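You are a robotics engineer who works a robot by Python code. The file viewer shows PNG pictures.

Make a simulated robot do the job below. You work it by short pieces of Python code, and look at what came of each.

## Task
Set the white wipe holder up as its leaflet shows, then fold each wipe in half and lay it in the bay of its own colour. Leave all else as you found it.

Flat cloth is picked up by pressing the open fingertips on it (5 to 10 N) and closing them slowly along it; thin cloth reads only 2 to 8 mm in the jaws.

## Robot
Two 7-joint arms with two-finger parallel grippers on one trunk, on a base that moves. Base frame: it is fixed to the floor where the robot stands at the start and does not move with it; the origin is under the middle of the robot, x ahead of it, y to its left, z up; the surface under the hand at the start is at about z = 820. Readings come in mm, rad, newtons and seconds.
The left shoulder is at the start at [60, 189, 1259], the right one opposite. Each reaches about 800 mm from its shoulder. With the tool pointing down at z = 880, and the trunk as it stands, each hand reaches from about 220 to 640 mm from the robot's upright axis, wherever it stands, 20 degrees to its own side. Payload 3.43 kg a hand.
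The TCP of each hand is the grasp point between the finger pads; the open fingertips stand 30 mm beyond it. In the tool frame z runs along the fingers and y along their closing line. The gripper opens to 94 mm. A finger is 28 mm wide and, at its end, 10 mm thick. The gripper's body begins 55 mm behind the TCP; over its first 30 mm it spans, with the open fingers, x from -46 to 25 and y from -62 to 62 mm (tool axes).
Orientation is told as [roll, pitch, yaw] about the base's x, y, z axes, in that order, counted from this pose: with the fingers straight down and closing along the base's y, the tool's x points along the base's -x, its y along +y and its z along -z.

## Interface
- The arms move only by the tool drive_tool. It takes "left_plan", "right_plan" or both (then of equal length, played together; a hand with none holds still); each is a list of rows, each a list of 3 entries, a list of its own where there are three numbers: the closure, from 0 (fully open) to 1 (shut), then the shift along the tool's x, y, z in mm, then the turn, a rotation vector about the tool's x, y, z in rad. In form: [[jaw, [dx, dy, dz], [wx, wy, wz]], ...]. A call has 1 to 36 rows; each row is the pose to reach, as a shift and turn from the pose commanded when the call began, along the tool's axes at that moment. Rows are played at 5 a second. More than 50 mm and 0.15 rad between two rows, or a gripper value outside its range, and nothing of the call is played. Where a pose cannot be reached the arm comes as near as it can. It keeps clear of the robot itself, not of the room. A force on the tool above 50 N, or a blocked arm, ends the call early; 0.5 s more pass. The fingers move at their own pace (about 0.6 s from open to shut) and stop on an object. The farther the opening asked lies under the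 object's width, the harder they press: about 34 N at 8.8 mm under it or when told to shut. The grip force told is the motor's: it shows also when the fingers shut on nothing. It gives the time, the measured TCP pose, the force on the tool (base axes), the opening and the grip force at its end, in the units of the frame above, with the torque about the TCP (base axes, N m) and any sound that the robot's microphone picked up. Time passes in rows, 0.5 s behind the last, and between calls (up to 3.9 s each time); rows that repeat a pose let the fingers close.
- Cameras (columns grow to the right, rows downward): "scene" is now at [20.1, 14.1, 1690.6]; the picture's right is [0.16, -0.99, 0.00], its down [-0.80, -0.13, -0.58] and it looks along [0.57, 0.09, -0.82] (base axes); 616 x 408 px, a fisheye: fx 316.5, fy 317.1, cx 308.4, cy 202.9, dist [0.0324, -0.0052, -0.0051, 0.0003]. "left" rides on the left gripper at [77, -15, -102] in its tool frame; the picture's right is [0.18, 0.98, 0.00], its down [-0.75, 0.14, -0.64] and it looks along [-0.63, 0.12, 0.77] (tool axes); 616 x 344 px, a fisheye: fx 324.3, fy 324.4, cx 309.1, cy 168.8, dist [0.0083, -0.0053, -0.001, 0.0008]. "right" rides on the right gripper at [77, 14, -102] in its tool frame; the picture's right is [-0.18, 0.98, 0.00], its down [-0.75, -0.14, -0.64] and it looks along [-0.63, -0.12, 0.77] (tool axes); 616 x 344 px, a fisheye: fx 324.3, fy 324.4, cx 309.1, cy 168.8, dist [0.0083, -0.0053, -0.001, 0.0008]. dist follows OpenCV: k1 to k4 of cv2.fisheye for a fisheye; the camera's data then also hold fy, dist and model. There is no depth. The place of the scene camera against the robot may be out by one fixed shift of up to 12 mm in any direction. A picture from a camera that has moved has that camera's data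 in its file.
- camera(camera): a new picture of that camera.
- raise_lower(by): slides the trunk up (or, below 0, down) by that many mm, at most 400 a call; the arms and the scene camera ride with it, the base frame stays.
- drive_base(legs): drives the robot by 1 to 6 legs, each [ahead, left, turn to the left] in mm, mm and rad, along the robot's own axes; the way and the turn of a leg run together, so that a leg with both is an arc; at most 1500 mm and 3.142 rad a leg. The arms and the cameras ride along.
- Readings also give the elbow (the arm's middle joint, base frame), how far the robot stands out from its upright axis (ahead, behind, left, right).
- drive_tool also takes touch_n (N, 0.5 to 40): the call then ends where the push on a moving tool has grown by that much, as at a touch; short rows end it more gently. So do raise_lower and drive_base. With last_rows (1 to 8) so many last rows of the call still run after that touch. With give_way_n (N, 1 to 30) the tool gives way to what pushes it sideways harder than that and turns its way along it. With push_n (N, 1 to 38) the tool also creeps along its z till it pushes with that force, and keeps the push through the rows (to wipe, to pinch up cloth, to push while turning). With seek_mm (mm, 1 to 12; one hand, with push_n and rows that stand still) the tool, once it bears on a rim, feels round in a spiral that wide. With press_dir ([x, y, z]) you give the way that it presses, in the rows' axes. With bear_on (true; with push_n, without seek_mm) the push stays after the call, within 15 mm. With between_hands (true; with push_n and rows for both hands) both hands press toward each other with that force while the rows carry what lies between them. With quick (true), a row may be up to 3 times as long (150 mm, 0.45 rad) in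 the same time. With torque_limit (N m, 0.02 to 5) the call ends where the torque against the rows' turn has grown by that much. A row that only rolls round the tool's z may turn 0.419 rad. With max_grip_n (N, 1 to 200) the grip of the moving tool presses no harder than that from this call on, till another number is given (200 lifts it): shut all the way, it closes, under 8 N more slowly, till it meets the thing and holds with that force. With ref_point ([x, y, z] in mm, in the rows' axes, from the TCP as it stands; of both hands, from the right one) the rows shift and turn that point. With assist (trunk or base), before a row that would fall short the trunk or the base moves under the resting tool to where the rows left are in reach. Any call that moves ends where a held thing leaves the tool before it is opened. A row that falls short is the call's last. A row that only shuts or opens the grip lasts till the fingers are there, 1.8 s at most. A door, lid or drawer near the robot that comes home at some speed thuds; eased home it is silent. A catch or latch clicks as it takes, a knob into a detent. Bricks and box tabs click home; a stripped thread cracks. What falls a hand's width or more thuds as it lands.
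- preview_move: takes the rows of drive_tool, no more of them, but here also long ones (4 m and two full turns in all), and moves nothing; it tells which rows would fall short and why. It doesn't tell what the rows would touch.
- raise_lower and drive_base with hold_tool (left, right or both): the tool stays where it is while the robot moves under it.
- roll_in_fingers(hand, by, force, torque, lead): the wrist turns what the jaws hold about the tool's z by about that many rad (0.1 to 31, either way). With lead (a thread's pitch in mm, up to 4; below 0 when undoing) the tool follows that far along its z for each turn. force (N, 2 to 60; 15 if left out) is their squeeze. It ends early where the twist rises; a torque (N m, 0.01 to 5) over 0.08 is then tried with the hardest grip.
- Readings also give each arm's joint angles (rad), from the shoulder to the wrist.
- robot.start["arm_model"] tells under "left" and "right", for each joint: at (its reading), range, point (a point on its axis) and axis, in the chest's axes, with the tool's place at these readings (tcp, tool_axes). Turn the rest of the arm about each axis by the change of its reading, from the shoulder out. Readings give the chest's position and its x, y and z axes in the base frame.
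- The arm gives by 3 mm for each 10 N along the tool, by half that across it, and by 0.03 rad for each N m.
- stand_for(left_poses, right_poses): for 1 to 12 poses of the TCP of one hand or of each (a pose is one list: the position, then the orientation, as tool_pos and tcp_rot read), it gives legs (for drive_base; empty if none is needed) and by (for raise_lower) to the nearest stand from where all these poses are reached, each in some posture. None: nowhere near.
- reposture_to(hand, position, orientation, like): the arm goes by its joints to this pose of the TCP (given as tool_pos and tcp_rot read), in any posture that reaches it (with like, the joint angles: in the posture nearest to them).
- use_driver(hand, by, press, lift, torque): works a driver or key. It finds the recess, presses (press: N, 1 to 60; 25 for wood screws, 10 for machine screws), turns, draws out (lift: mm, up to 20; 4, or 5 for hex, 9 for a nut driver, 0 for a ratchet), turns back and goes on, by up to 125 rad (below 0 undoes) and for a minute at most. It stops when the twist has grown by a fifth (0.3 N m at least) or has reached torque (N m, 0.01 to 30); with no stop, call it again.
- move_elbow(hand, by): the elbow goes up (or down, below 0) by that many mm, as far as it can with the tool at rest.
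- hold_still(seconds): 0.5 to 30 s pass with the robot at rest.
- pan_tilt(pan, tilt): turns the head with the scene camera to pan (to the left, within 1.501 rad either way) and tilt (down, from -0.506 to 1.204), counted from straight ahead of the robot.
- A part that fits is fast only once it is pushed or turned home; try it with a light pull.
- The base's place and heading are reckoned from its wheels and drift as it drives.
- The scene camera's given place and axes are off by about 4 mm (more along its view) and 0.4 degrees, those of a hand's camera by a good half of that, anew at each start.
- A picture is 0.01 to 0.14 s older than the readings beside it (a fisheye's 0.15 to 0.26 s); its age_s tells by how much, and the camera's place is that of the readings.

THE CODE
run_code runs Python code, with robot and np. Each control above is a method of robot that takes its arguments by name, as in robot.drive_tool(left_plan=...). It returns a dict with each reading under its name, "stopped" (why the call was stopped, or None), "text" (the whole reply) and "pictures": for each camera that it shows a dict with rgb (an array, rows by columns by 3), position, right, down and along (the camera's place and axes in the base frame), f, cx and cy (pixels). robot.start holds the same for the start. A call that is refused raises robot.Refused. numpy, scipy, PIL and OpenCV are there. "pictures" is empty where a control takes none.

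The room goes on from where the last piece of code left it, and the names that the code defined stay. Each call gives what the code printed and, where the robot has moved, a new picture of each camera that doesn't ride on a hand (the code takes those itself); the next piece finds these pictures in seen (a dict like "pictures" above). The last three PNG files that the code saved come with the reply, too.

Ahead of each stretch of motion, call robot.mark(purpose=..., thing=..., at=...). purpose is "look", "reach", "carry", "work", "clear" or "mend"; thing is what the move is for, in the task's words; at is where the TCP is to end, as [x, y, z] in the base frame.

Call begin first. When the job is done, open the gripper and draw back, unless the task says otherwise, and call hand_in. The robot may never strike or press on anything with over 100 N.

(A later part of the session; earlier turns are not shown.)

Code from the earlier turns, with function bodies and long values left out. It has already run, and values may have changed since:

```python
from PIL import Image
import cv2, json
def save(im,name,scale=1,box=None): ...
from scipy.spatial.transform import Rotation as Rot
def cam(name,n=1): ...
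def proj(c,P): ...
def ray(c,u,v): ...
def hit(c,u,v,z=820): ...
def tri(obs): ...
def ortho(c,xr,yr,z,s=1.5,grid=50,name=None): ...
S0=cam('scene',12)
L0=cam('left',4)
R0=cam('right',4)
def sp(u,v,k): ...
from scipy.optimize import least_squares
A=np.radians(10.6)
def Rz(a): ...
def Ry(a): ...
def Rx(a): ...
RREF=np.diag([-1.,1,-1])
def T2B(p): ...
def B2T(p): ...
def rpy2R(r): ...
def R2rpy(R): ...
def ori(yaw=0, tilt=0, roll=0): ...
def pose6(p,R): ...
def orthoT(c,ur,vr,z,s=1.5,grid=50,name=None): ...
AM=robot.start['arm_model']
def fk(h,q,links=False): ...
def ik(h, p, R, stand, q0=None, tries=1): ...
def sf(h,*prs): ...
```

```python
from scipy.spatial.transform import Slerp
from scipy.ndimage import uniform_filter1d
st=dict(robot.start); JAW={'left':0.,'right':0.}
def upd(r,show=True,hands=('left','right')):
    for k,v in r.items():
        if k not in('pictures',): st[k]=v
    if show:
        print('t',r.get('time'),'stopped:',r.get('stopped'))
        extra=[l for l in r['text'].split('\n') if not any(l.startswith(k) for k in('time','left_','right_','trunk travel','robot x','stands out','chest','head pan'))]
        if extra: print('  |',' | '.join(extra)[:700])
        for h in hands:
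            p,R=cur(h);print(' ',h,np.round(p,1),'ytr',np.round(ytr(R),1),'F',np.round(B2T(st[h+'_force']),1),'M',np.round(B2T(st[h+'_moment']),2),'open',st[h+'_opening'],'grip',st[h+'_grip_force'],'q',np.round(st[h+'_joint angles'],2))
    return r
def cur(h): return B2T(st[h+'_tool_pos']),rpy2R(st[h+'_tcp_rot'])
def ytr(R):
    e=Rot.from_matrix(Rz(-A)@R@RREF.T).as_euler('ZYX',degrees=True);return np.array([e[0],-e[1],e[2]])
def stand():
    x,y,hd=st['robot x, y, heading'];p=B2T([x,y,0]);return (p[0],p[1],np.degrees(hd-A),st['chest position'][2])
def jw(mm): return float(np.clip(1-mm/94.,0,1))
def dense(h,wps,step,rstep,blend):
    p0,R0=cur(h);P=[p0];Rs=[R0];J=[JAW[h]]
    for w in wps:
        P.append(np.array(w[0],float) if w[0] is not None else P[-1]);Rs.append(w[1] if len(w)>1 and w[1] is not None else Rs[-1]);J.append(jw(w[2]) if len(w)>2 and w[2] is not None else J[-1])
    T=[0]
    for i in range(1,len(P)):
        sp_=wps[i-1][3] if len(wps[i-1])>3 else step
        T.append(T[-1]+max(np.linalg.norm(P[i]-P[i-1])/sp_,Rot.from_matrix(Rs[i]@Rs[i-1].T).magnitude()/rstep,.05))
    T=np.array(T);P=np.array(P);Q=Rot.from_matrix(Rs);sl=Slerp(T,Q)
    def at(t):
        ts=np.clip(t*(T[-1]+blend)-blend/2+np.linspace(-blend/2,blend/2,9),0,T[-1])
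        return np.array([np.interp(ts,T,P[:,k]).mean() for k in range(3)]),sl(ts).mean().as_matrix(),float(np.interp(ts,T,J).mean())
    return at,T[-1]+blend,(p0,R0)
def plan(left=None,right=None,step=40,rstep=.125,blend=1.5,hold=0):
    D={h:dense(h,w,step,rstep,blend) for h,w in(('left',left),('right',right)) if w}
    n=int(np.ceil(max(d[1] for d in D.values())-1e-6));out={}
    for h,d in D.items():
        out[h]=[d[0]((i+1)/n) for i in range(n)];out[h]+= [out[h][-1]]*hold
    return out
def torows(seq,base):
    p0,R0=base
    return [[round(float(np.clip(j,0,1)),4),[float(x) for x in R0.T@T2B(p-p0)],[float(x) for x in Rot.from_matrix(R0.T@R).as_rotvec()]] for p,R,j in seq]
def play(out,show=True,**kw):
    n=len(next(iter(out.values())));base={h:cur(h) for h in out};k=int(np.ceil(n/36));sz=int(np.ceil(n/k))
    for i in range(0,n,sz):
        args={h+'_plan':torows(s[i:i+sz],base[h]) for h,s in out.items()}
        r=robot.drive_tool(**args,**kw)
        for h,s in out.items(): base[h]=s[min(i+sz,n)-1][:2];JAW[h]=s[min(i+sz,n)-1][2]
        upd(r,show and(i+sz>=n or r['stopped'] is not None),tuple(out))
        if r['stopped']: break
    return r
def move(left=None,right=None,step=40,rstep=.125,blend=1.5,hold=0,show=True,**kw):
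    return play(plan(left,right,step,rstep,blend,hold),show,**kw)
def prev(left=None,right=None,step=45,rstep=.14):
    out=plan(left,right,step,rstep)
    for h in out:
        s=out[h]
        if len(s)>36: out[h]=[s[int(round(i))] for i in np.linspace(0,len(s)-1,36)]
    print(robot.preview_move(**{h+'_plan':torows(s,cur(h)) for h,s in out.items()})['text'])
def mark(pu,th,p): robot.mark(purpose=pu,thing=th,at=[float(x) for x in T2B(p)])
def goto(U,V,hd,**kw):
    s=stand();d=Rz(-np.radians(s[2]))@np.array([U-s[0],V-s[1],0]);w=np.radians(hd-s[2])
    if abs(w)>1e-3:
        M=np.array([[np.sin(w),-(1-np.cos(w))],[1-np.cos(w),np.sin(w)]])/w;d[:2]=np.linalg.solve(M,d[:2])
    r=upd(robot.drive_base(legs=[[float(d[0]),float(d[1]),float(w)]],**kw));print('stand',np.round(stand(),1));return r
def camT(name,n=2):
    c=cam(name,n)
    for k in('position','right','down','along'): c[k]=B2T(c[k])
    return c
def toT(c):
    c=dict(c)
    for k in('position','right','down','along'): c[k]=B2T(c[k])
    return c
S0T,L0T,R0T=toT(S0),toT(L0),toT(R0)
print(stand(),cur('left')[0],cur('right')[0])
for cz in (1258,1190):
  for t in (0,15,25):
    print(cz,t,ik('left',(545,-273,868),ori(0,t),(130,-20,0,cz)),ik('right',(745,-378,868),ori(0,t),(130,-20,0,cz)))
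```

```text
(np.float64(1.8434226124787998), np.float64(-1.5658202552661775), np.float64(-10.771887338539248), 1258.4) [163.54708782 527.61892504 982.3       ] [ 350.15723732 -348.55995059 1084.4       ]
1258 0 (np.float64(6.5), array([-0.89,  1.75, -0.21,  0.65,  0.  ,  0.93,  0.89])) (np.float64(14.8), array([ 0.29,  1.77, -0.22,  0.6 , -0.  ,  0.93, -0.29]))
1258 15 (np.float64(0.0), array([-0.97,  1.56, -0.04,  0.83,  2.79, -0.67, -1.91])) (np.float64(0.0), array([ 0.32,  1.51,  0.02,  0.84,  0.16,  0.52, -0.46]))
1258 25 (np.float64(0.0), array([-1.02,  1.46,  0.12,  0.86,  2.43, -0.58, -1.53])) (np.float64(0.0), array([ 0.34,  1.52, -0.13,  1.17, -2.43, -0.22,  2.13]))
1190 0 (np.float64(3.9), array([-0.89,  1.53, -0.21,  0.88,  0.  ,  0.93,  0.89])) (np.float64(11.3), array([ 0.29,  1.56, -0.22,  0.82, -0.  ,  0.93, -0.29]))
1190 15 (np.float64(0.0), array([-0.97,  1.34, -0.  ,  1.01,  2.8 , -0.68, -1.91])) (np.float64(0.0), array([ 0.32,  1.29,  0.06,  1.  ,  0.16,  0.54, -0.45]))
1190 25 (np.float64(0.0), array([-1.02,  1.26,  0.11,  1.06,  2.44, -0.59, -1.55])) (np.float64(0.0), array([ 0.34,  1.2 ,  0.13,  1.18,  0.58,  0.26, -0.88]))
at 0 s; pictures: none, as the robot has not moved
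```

```python
mark('reach','divider',(538,-338,1084))
goto(130,-60,0)
S1=camT('scene',6);L1=camT('left');R1=camT('right')
save(L1,'l.png',2);save(R1,'r.png',2)
ortho(S1,(250,1050),(-550,950),820,1.2,name='o.png')
```

```text
t 2.0 stopped: None
  left [193.3 491.6 982.1] ytr [ 0.2 -0.   0.2] F [ 0.1 -0.2  0.2] M [0.03 0.   0.  ] open 94.0 grip 0.0 q [ 1.56  0.46  0.73  1.59  0.    0.36 -1.56]
  right [ 539.1 -334.8 1084.4] ytr [-0.1  0.2 -0.1] F [-0.1 -0.1  0.2] M [ 0.01 -0.01  0.  ] open 94.0 grip 0.1 q [ 0.26  0.38  0.34  1.88  0.    0.54 -0.25]
stand [ 1.2790e+02 -5.5000e+01  2.0000e-01  1.2584e+03]
at 2 s; pictures: scene, l.png, r.png, o.png
```

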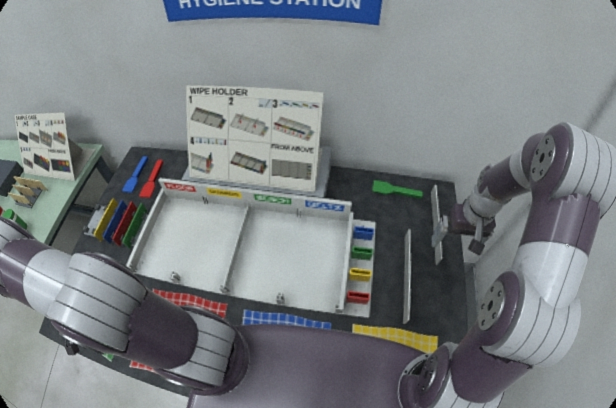

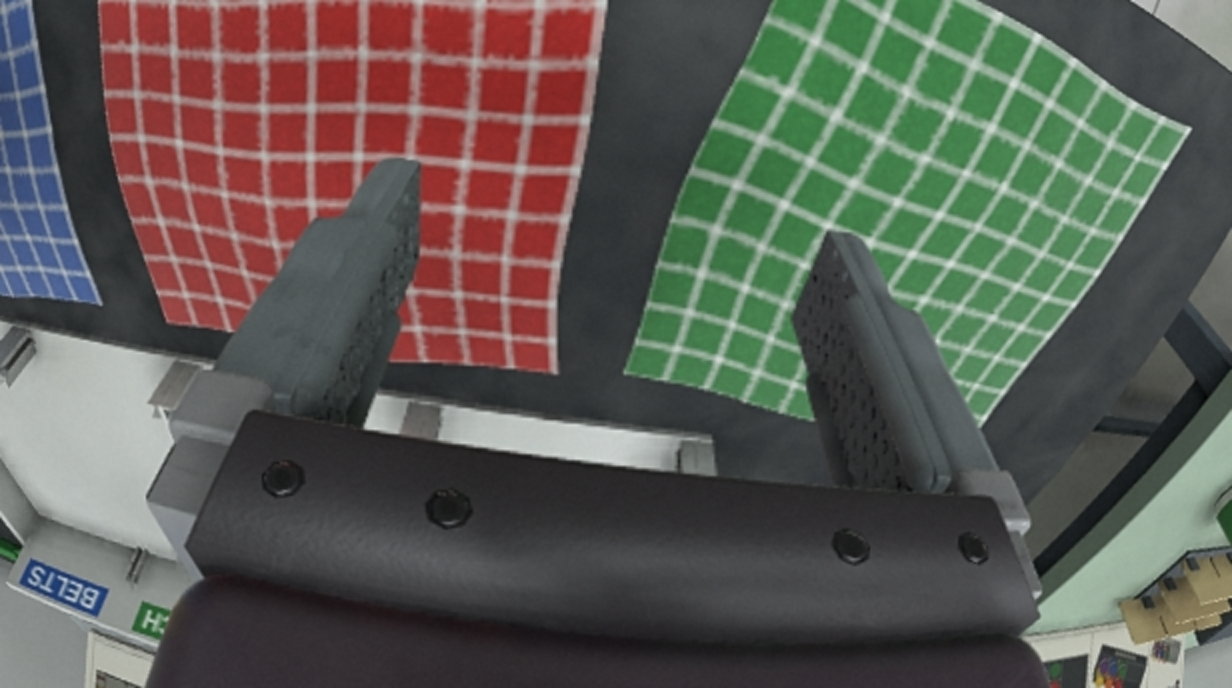

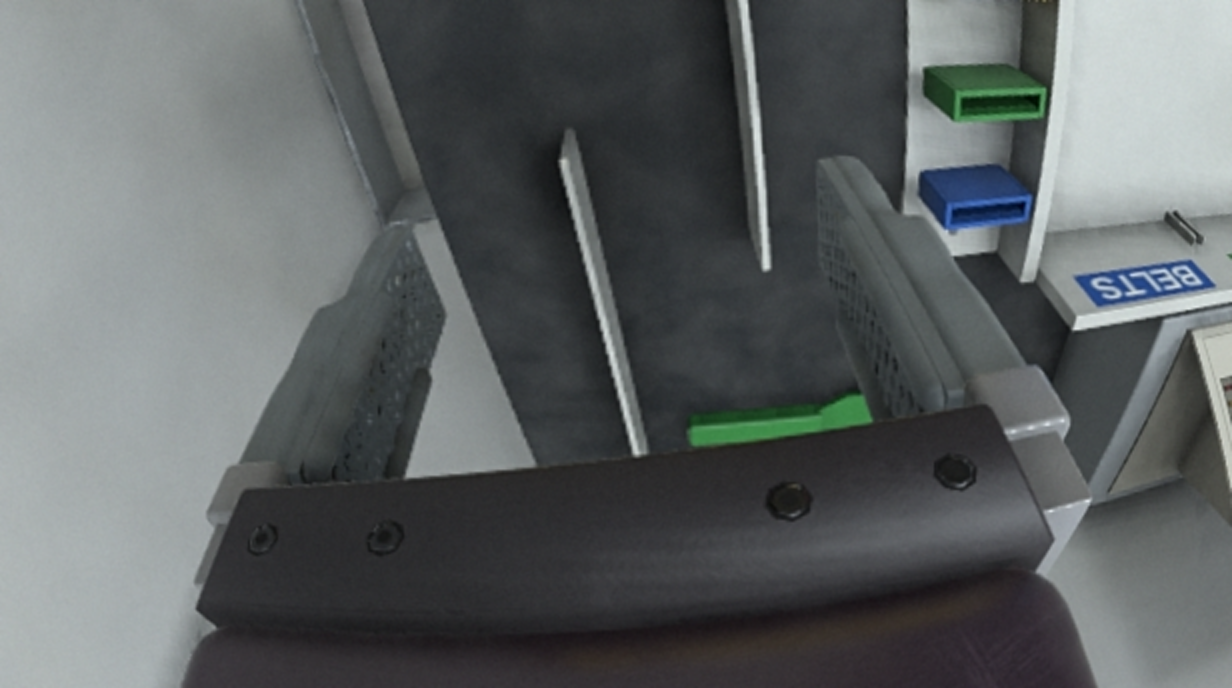

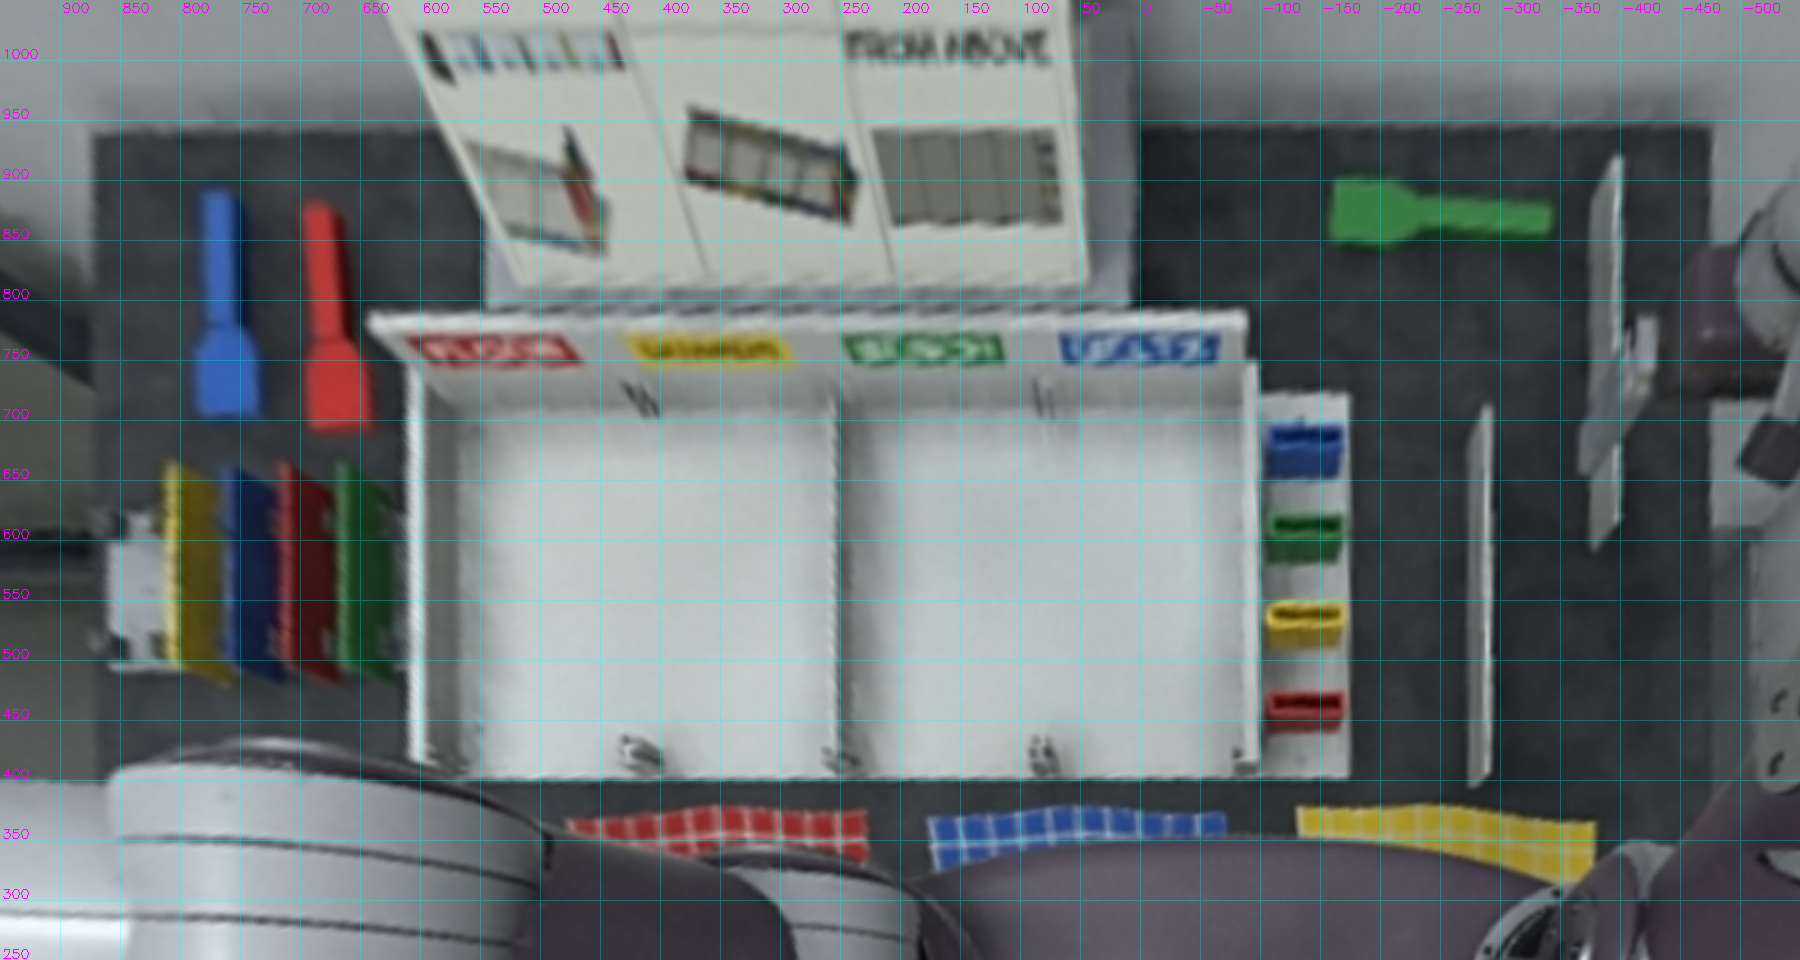

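```python
print(tri([(S0T,*sp(495,241,3)),(S1,187,86)]));print(tri([(S0T,*sp(881,211,3)),(S1,323,92)]));print(tri([(S0T,*sp(890,488,3)),(S1,317,190)]))
def crop(c,box,k=8,flip=False):
    a=c['rgb'][box[1]:box[3],box[0]:box[2]];a=cv2.resize(np.ascontiguousarray(a),None,fx=k,fy=k,interpolation=cv2.INTER_CUBIC)
    stp=10 if k>=5 else 20
    for u in range(-(-box[0]//stp)*stp,box[2],stp):
        x=int((u-box[0]+.5)*k);cv2.line(a,(x,0),(x,6),(255,0,255),1);cv2.putText(a,str(u),(x-12,18),0,.4,(255,0,255),1)
    for v in range(-(-box[1]//stp)*stp,box[3],stp):
        y=int((v-box[1]+.5)*k);cv2.line(a,(0,y),(6,y),(255,0,255),1);cv2.putText(a,str(v),(8,y+4),0,.4,(255,0,255),1)
    return a
def sheet(ims,name,cols=3):
    H=max(i.shape[0] for i in ims)+4;W=max(i.shape[1] for i in ims)+4;rows=-(-len(ims)//cols)
    o=np.zeros((H*rows,W*min(cols,len(ims)),3),np.uint8)
    for n,i in enumerate(ims): o[(n//cols)*H:(n//cols)*H+i.shape[0],(n%cols)*W:(n%cols)*W+i.shape[1]]=i
    Image.fromarray(o).save(name)
sheet([crop(R0T,(365,15,425,75)),crop(R0T,(330,165,390,225)),crop(R1,(350,90,410,150)),crop(R1,(260,50,320,110)),crop(R1,(556,90,616,150)),crop(R0T,(556,130,616,190))],'c.png')
```

```text
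(array([ 880.5802403 ,  448.21942156, 1179.96512474]), [array([0.1, 0.2]), array([-0.1, -0.2])])
(array([ 891.56205675,   33.43975307, 1176.06612115]), [array([-0.3, -0.2]), array([0.3, 0.3])])
(array([791.86696579,  30.91369271, 858.03025355]), [array([0.2, 0.1]), array([-0.2, -0.1])])
at 2 s; pictures: c.png
```

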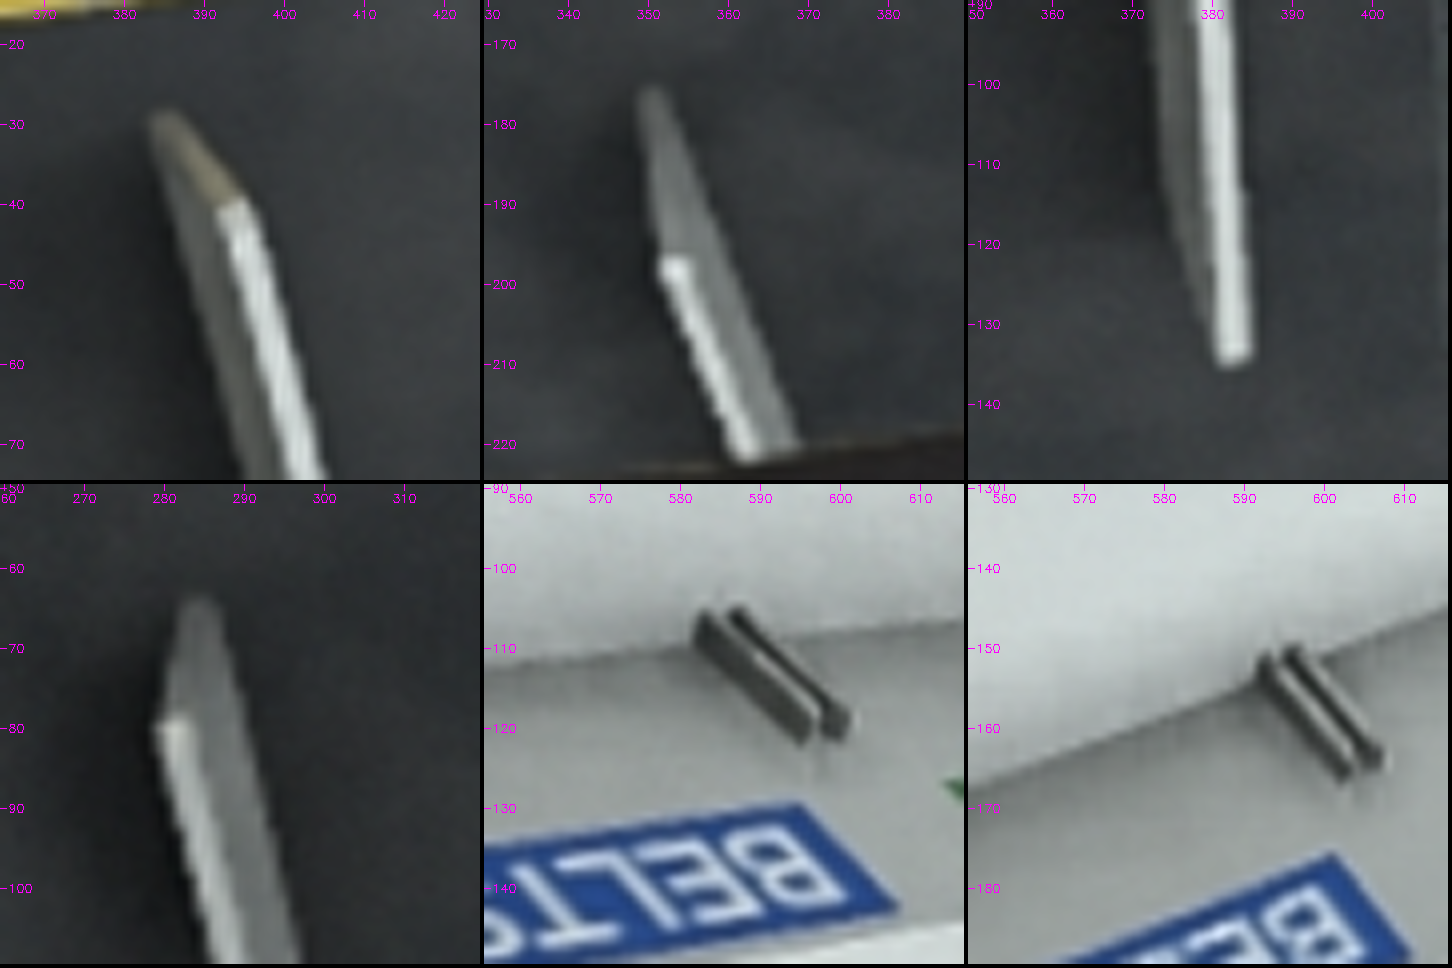

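```python
print('d2 bottom near',tri([(R0T,350.5,175.5),(R1,284.3,63.8)]))
print('d2 top near',tri([(R0T,353.3,196.7),(R1,281,78.8)]))
for z in (820,):
    print('d1 near bottom',hit(R0T,385,28.7,z))
for z in (855,860,865):
    print(z,'d1 near top',hit(R0T,393.5,39.7,z),'far top',hit(R1,382.5,134.7,z),'d2 near top',hit(R1,281,78.8,z), hit(R1,320,226,z))
print('slot',tri([(R0T,595,150.5),(R1,585,105.3)]),tri([(R0T,605,166),(R1,597.5,121.5)]))
prev(left=[((400,400,1060),ori(0,20)),((570,250,1090),ori(0,48))])
```

```text
d2 bottom near (array([ 596.80181447, -376.57114032,  822.70675805]), [array([ 0.8, -0.3]), array([-1.1,  0.2])])
d2 top near (array([ 596.10941188, -376.84653105,  868.22208839]), [array([ 0.9, -0.3]), array([-1.2,  0.3])])
d1 near bottom [ 399.70592427 -273.44394949  820.        ]
855 d1 near top [ 402.69356118 -272.31912003  855.        ] far top [ 697.70892146 -270.93509926  855.        ] d2 near top [ 601.62595506 -377.90355149  855.        ] [ 855.17663625 -376.55007954  855.        ]
860 d1 near top [ 400.79338118 -273.0260052   860.        ] far top [ 694.14825674 -271.66784504  860.        ] d2 near top [ 599.5136317  -377.02386959  860.        ] [ 849.24232493 -375.69079969  860.        ]
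865 d1 near top [ 398.89320118 -273.73289037  865.        ] far top [ 690.58759201 -272.40059082  865.        ] d2 near top [ 597.40130834 -376.14418769  865.        ] [ 843.30801361 -374.83151983  865.        ]
slot (array([705.94694537,  78.30381992, 832.37418803]), [array([0.2, 0.1]), array([-0.2, -0.1])]) (array([711.49019122,  77.07359508, 870.39416003]), [array([0.3, 0.1]), array([-0.3, -0.1])])
every row is in reach
at 2 s; pictures: scene
```

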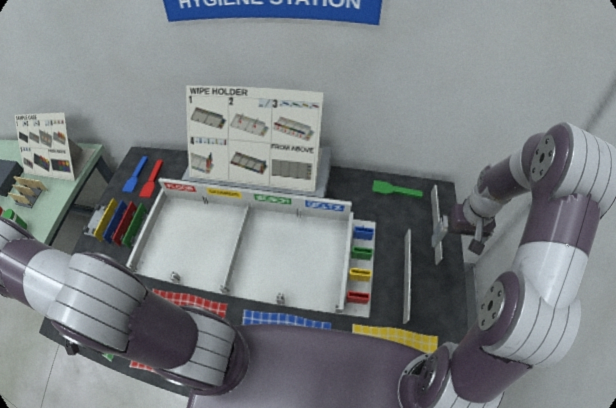

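```python
mark('look','leaflet',(570,250,1090))
move(left=[((400,400,1060),ori(0,20)),((570,250,1090),ori(0,48))],right=[((544,-273,945),ori(),40)])
L2=camT('left',4);R2=camT('right',3)
Image.fromarray(cv2.resize(L2['rgb'][::-1,::-1].copy(),None,fx=3,fy=3,interpolation=cv2.INTER_CUBIC)).save('l.png');save(R2,'r.png',2)
```

```text
t 5.9 stopped: None
  | left joints allow a turn about the tool's z of: [0.349, -6.109] | right joints allow a turn about the tool's z of: [2.967, -2.793]
  left [ 569.8  249.8 1091.2] ytr [ 0.1 48.2 -0. ] F [-0.4 -0.  -0.1] M [-0.03 -0.01  0.03] open 94.0 grip 0.0 q [ 0.48 -0.22  1.24  1.73  2.38  0.52 -2.78]
  right [ 543.  -273.3  945.5] ytr [ 0.1 -0.1  0.2] F [0.1 0.1 0.1] M [-0.02  0.02  0.  ] open 39.6 grip 0.0 q [ 0.08  0.69  0.49  1.75  0.02  0.22 -0.1 ]
at 6 s; pictures: scene, l.png, r.png
```

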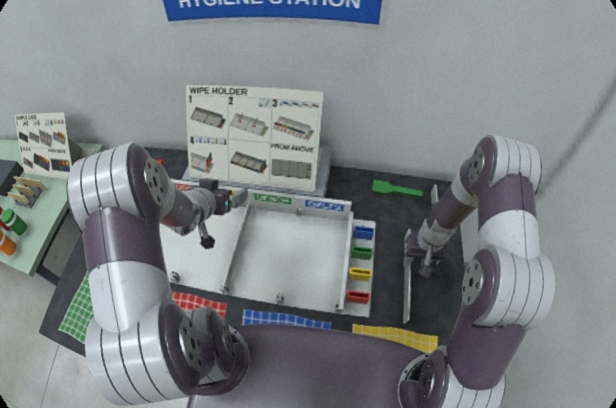

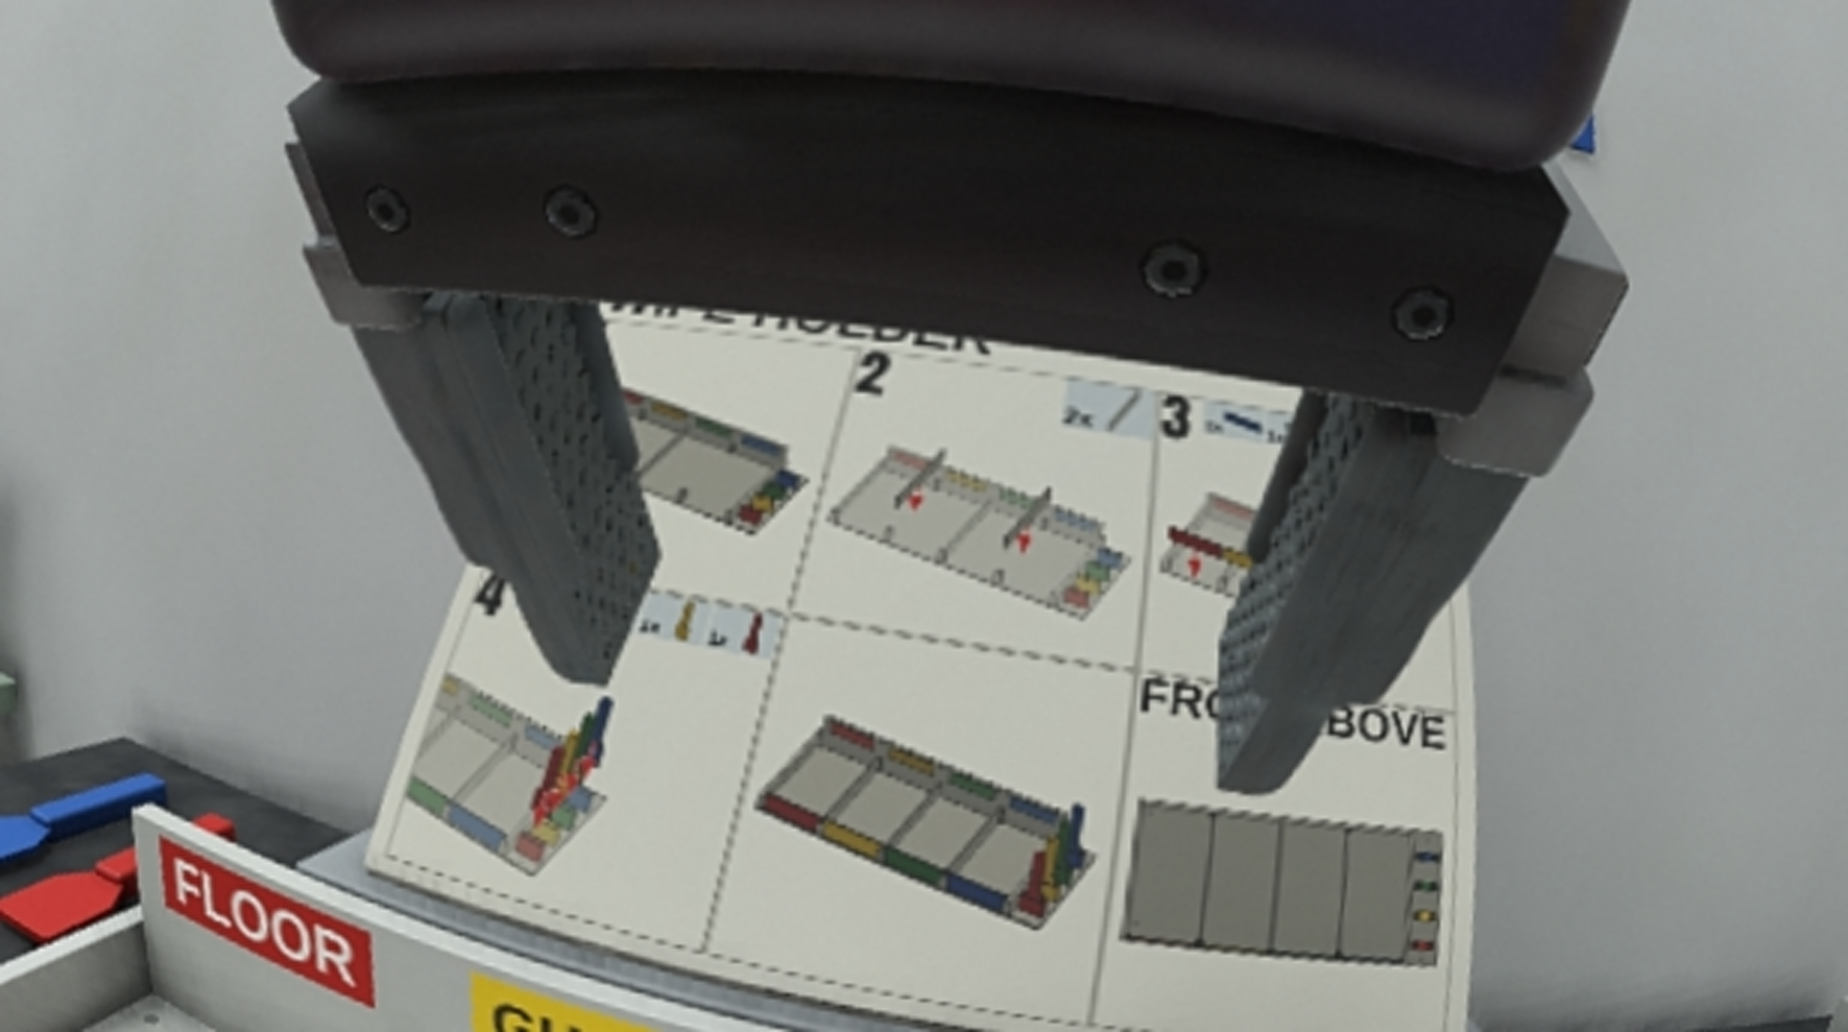

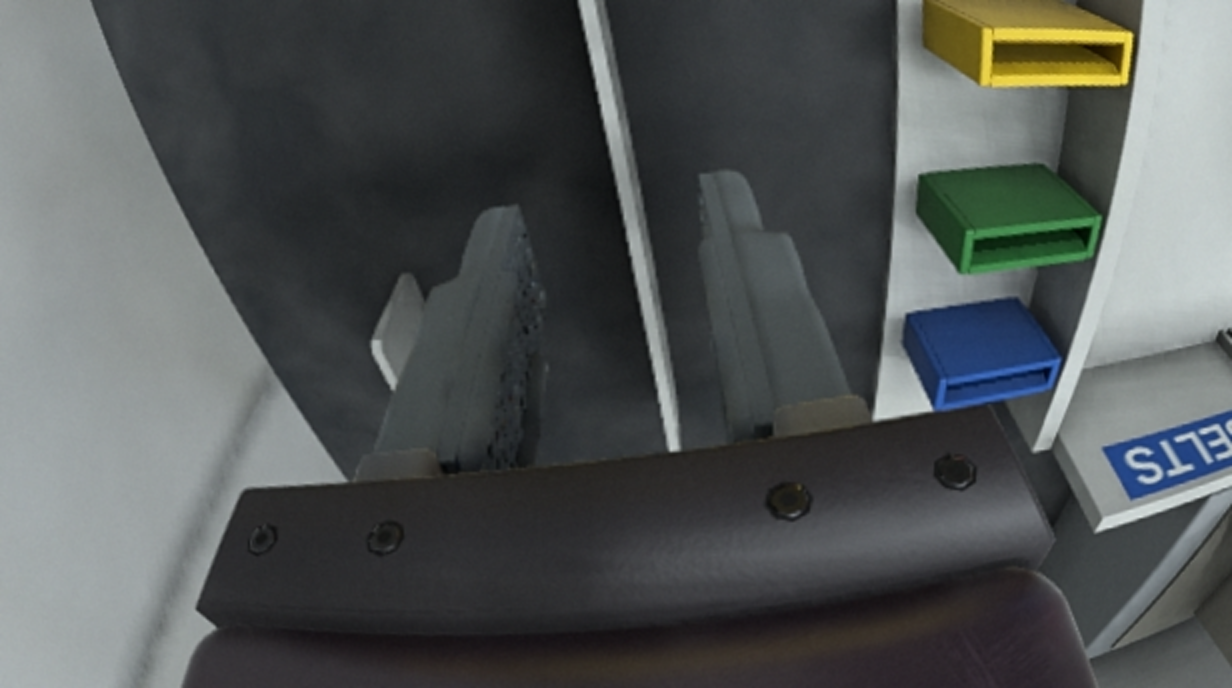

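```python
def camrel(c,h):
    p,R=cur(h);Rt=Rz(-A)@R
    return {k:(Rt.T@(c[k]-p) if k=='position' else Rt.T@c[k]) for k in('position','right','down','along')}
CR={'left':camrel(L2,'left'),'right':camrel(R2,'right')};print(CR)
def hyp(h,p,R):
    c=dict(L0T if h=='left' else R0T);Rt=Rz(-A)@R
    for k,v in CR[h].items(): c[k]=Rt@v+(np.array(p,float) if k=='position' else 0)
    return c
def overlay(c,pts,k=1,col=(255,0,255),r=4):
    a=cv2.resize(c['rgb'].copy(),None,fx=k,fy=k,interpolation=cv2.INTER_CUBIC)
    for i,P in enumerate(pts):
        u,v=(proj(c,P)+.5)*k-.5;cv2.circle(a,(int(round(u)),int(round(v))),r,col,1);cv2.putText(a,str(i),(int(u)+6,int(v)),0,.5,col,1)
    return a
ims=[]
for p,R in [((440,230,950),ori(-50,20)),((400,190,950),ori(-30,20)),((400,170,950),ori(-15,20)),((480,240,950),ori(-70,15))]:
    ims.append(overlay(hyp('left',p,R),[(412,80,870),(710,78,870),(555,80,880)]));print(ik('left',p,R,stand(),q0=[0,.4,.7,1.9,0,0,0]))
sheet(ims,'c.png',2)
for z in (865,868): print(hit(R2,*sp(588,2,2),z),hit(R2,*sp(673,448,2),z))
print('d2 near top',tri([(R0T,353.3,196.7),(R1,281,78.8),(R2,*sp(376,342,2))]),'bottom',tri([(R0T,350.5,175.5),(R1,284.3,63.8),(R2,*sp(406,273,2))]))
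```

```text
{'left': {'position': array([  76.05031998,  -15.00679793, -101.96379184]), 'right': array([ 1.83595836e-01,  9.82984411e-01, -6.53726000e-04]), 'down': array([-0.75495304,  0.14052028, -0.64048952]), 'along': array([-0.62950965,  0.11802596,  0.767911  ])}, 'right': {'position': array([  77.22025976,   15.0846249 , -102.68624823]), 'right': array([-1.85314926e-01,  9.82685960e-01, -3.99045071e-05]), 'down': array([-0.75388035, -0.1421516 , -0.64148278]), 'along': array([-0.63036582, -0.11889583,  0.76717136])}}
(np.float64(0.0), array([ 0.62,  0.65,  0.51,  2.1 , -1.19, -0.38, -0.33]))
(np.float64(0.0), array([ 0.54,  0.36,  0.96,  2.1 , -0.63, -0.54, -0.48]))
(np.float64(0.0), array([ 0.36,  0.3 ,  1.05,  2.11, -0.34, -0.64, -0.32]))
(np.float64(0.0), array([ 0.51,  0.82,  0.22,  2.06, -1.9 , -0.27,  0.16]))
[ 496.61978874 -272.45367815  865.        ] [ 681.35740553 -274.36892095  865.        ]
[ 496.11793047 -272.23077714  868.        ] [ 677.83366694 -274.11469099  868.        ]
d2 near top (array([ 597.0298452 , -376.82695601,  867.84223683]), [array([ 1. , -0.1]), array([-0.9,  0.9]), array([-0.6, -1.3])]) bottom (array([ 597.43421844, -376.59942738,  822.01972973]), [array([ 0.9, -0.3]), array([-1. ,  0.5]), array([-0.3, -0.4])])
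at 6 s; pictures: c.png
```

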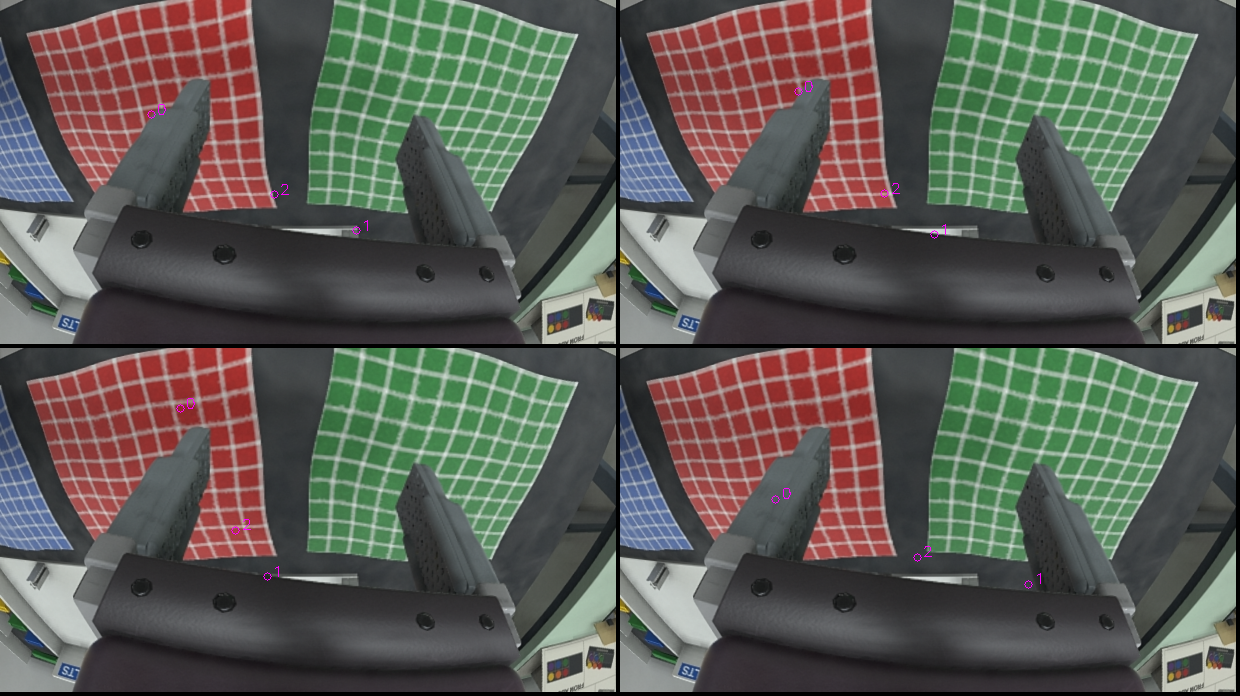

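```python
OBS=((410,182,958),ori(-22,26))
prev(left=[OBS],right=[((543,-273,872),ori(),40)])
print(ik('left',*OBS,stand(),q0=[0,.4,.7,1.9,0,-.5,0]))
```

```text
every row is in reach
(np.float64(0.0), array([ 0.53,  0.39,  0.94,  2.16, -0.56, -0.72, -0.43]))
at 6 s; pictures: scene
```

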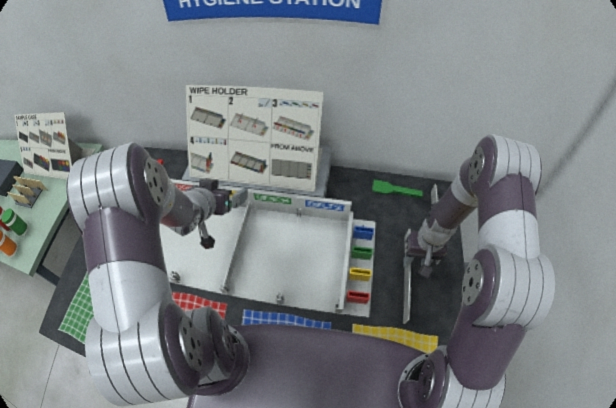

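```python
def grip(h,mm=0,n=3,hold=1,**kw):
    p,R=cur(h);j0=JAW[h];j1=jw(mm)
    return play({h:[(p,R,j0+(j1-j0)*(i+1)/n) for i in range(n)]+[(p,R,j1)]*hold},**kw)
mark('reach','divider',(543,-273,872))
move(left=[OBS],right=[((543,-273,872),ori(),24)])
R3=camT('right',2);L3=camT('left',4)
save(R3,'r.png',2);save(L3,'l.png',3)
```

```text
t 8.1 stopped: None
  | left joints allow a turn about the tool's z of: [0.0, -6.283] | right joints allow a turn about the tool's z of: [2.967, -2.967]
  left [411.4 182.5 957.2] ytr [-21.8  25.6  -0.5] F [-0.1  0.   0. ] M [0.   0.   0.03] open 94.0 grip 0.1 q [ 0.55 -0.3   1.64  1.76  2.1   0.42 -3.03]
  right [ 544.  -274.   871.7] ytr [ 0.1  0.2 -0. ] F [0.1 0.3 0.1] M [-0.04  0.02  0.  ] open 23.7 grip 0.0 q [ 0.08  0.91  0.51  1.61  0.01  0.11 -0.09]
at 8 s; pictures: scene, r.png, l.png
```

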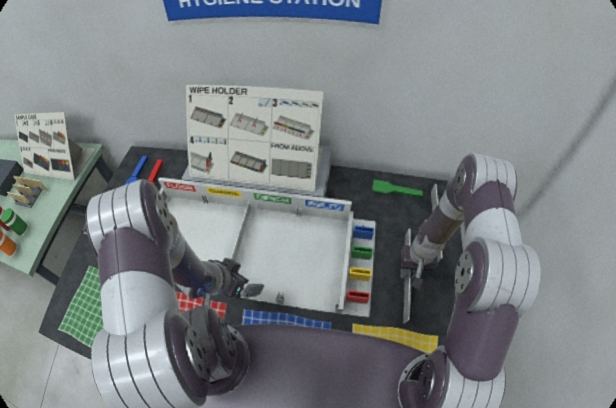

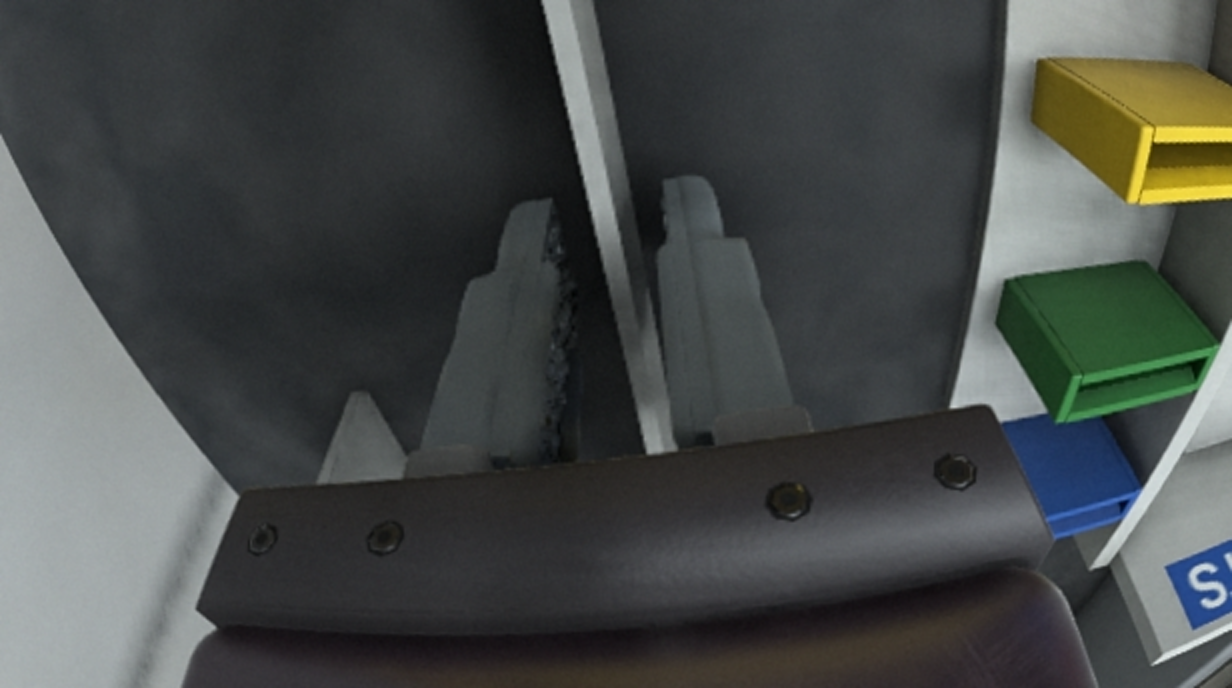

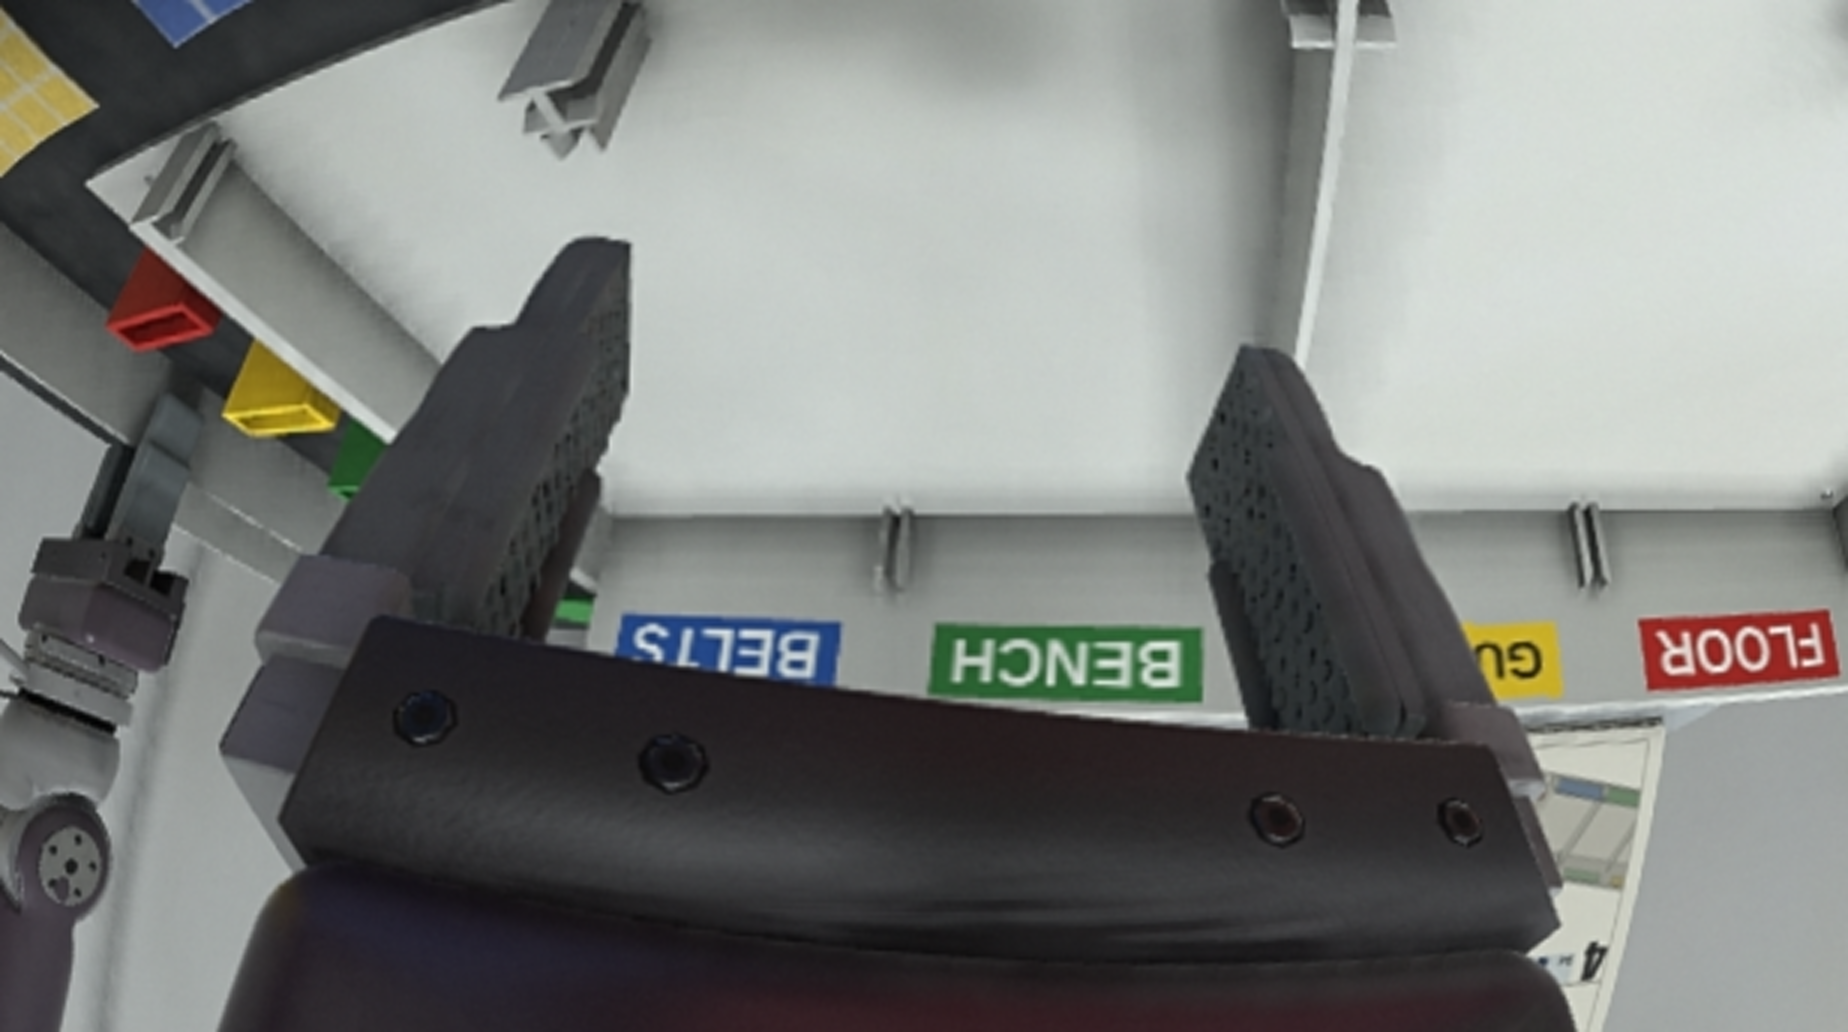

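```python
grip('right',0,n=2,hold=1)
G1=cur('right')
R4=camT('right',2);L4=camT('left',4)
sheet([crop(L3,(155,0,230,60),10),crop(L3,(265,155,340,215),10),crop(L3,(410,0,485,60),10),crop(L3,(20,30,95,90),10)],'c.png',2)
save(R4,'r.png',2)
for z in (866,868,870): print(z,hit(R4,*sp(556,2,2),z),hit(R3,*sp(557,2,2),z),hit(R3,*sp(660,450,2),z))
```

```text
t 9.0 stopped: None
  | right joints allow a turn about the tool's z of: [2.967, -2.967]
  right [ 543.8 -273.7  872. ] ytr [0.1 0.1 0. ] F [0.1 0.3 0.1] M [-0.05  0.01  0.  ] open 7.4 grip 34.2 q [ 0.08  0.91  0.51  1.61  0.01  0.11 -0.09]
866 [ 483.82141355 -272.42830421  866.        ] [ 484.03075102 -272.50517674  866.        ] [ 595.00791946 -272.11568534  866.        ]
868 [ 483.49933768 -272.17917479  868.        ] [ 483.70441185 -272.25949607  868.        ] [ 592.63024631 -271.87720414  868.        ]
870 [ 483.17726181 -271.93004537  870.        ] [ 483.37807268 -272.0138154   870.        ] [ 590.25257316 -271.63872295  870.        ]
at 9 s; pictures: scene, c.png, r.png
```

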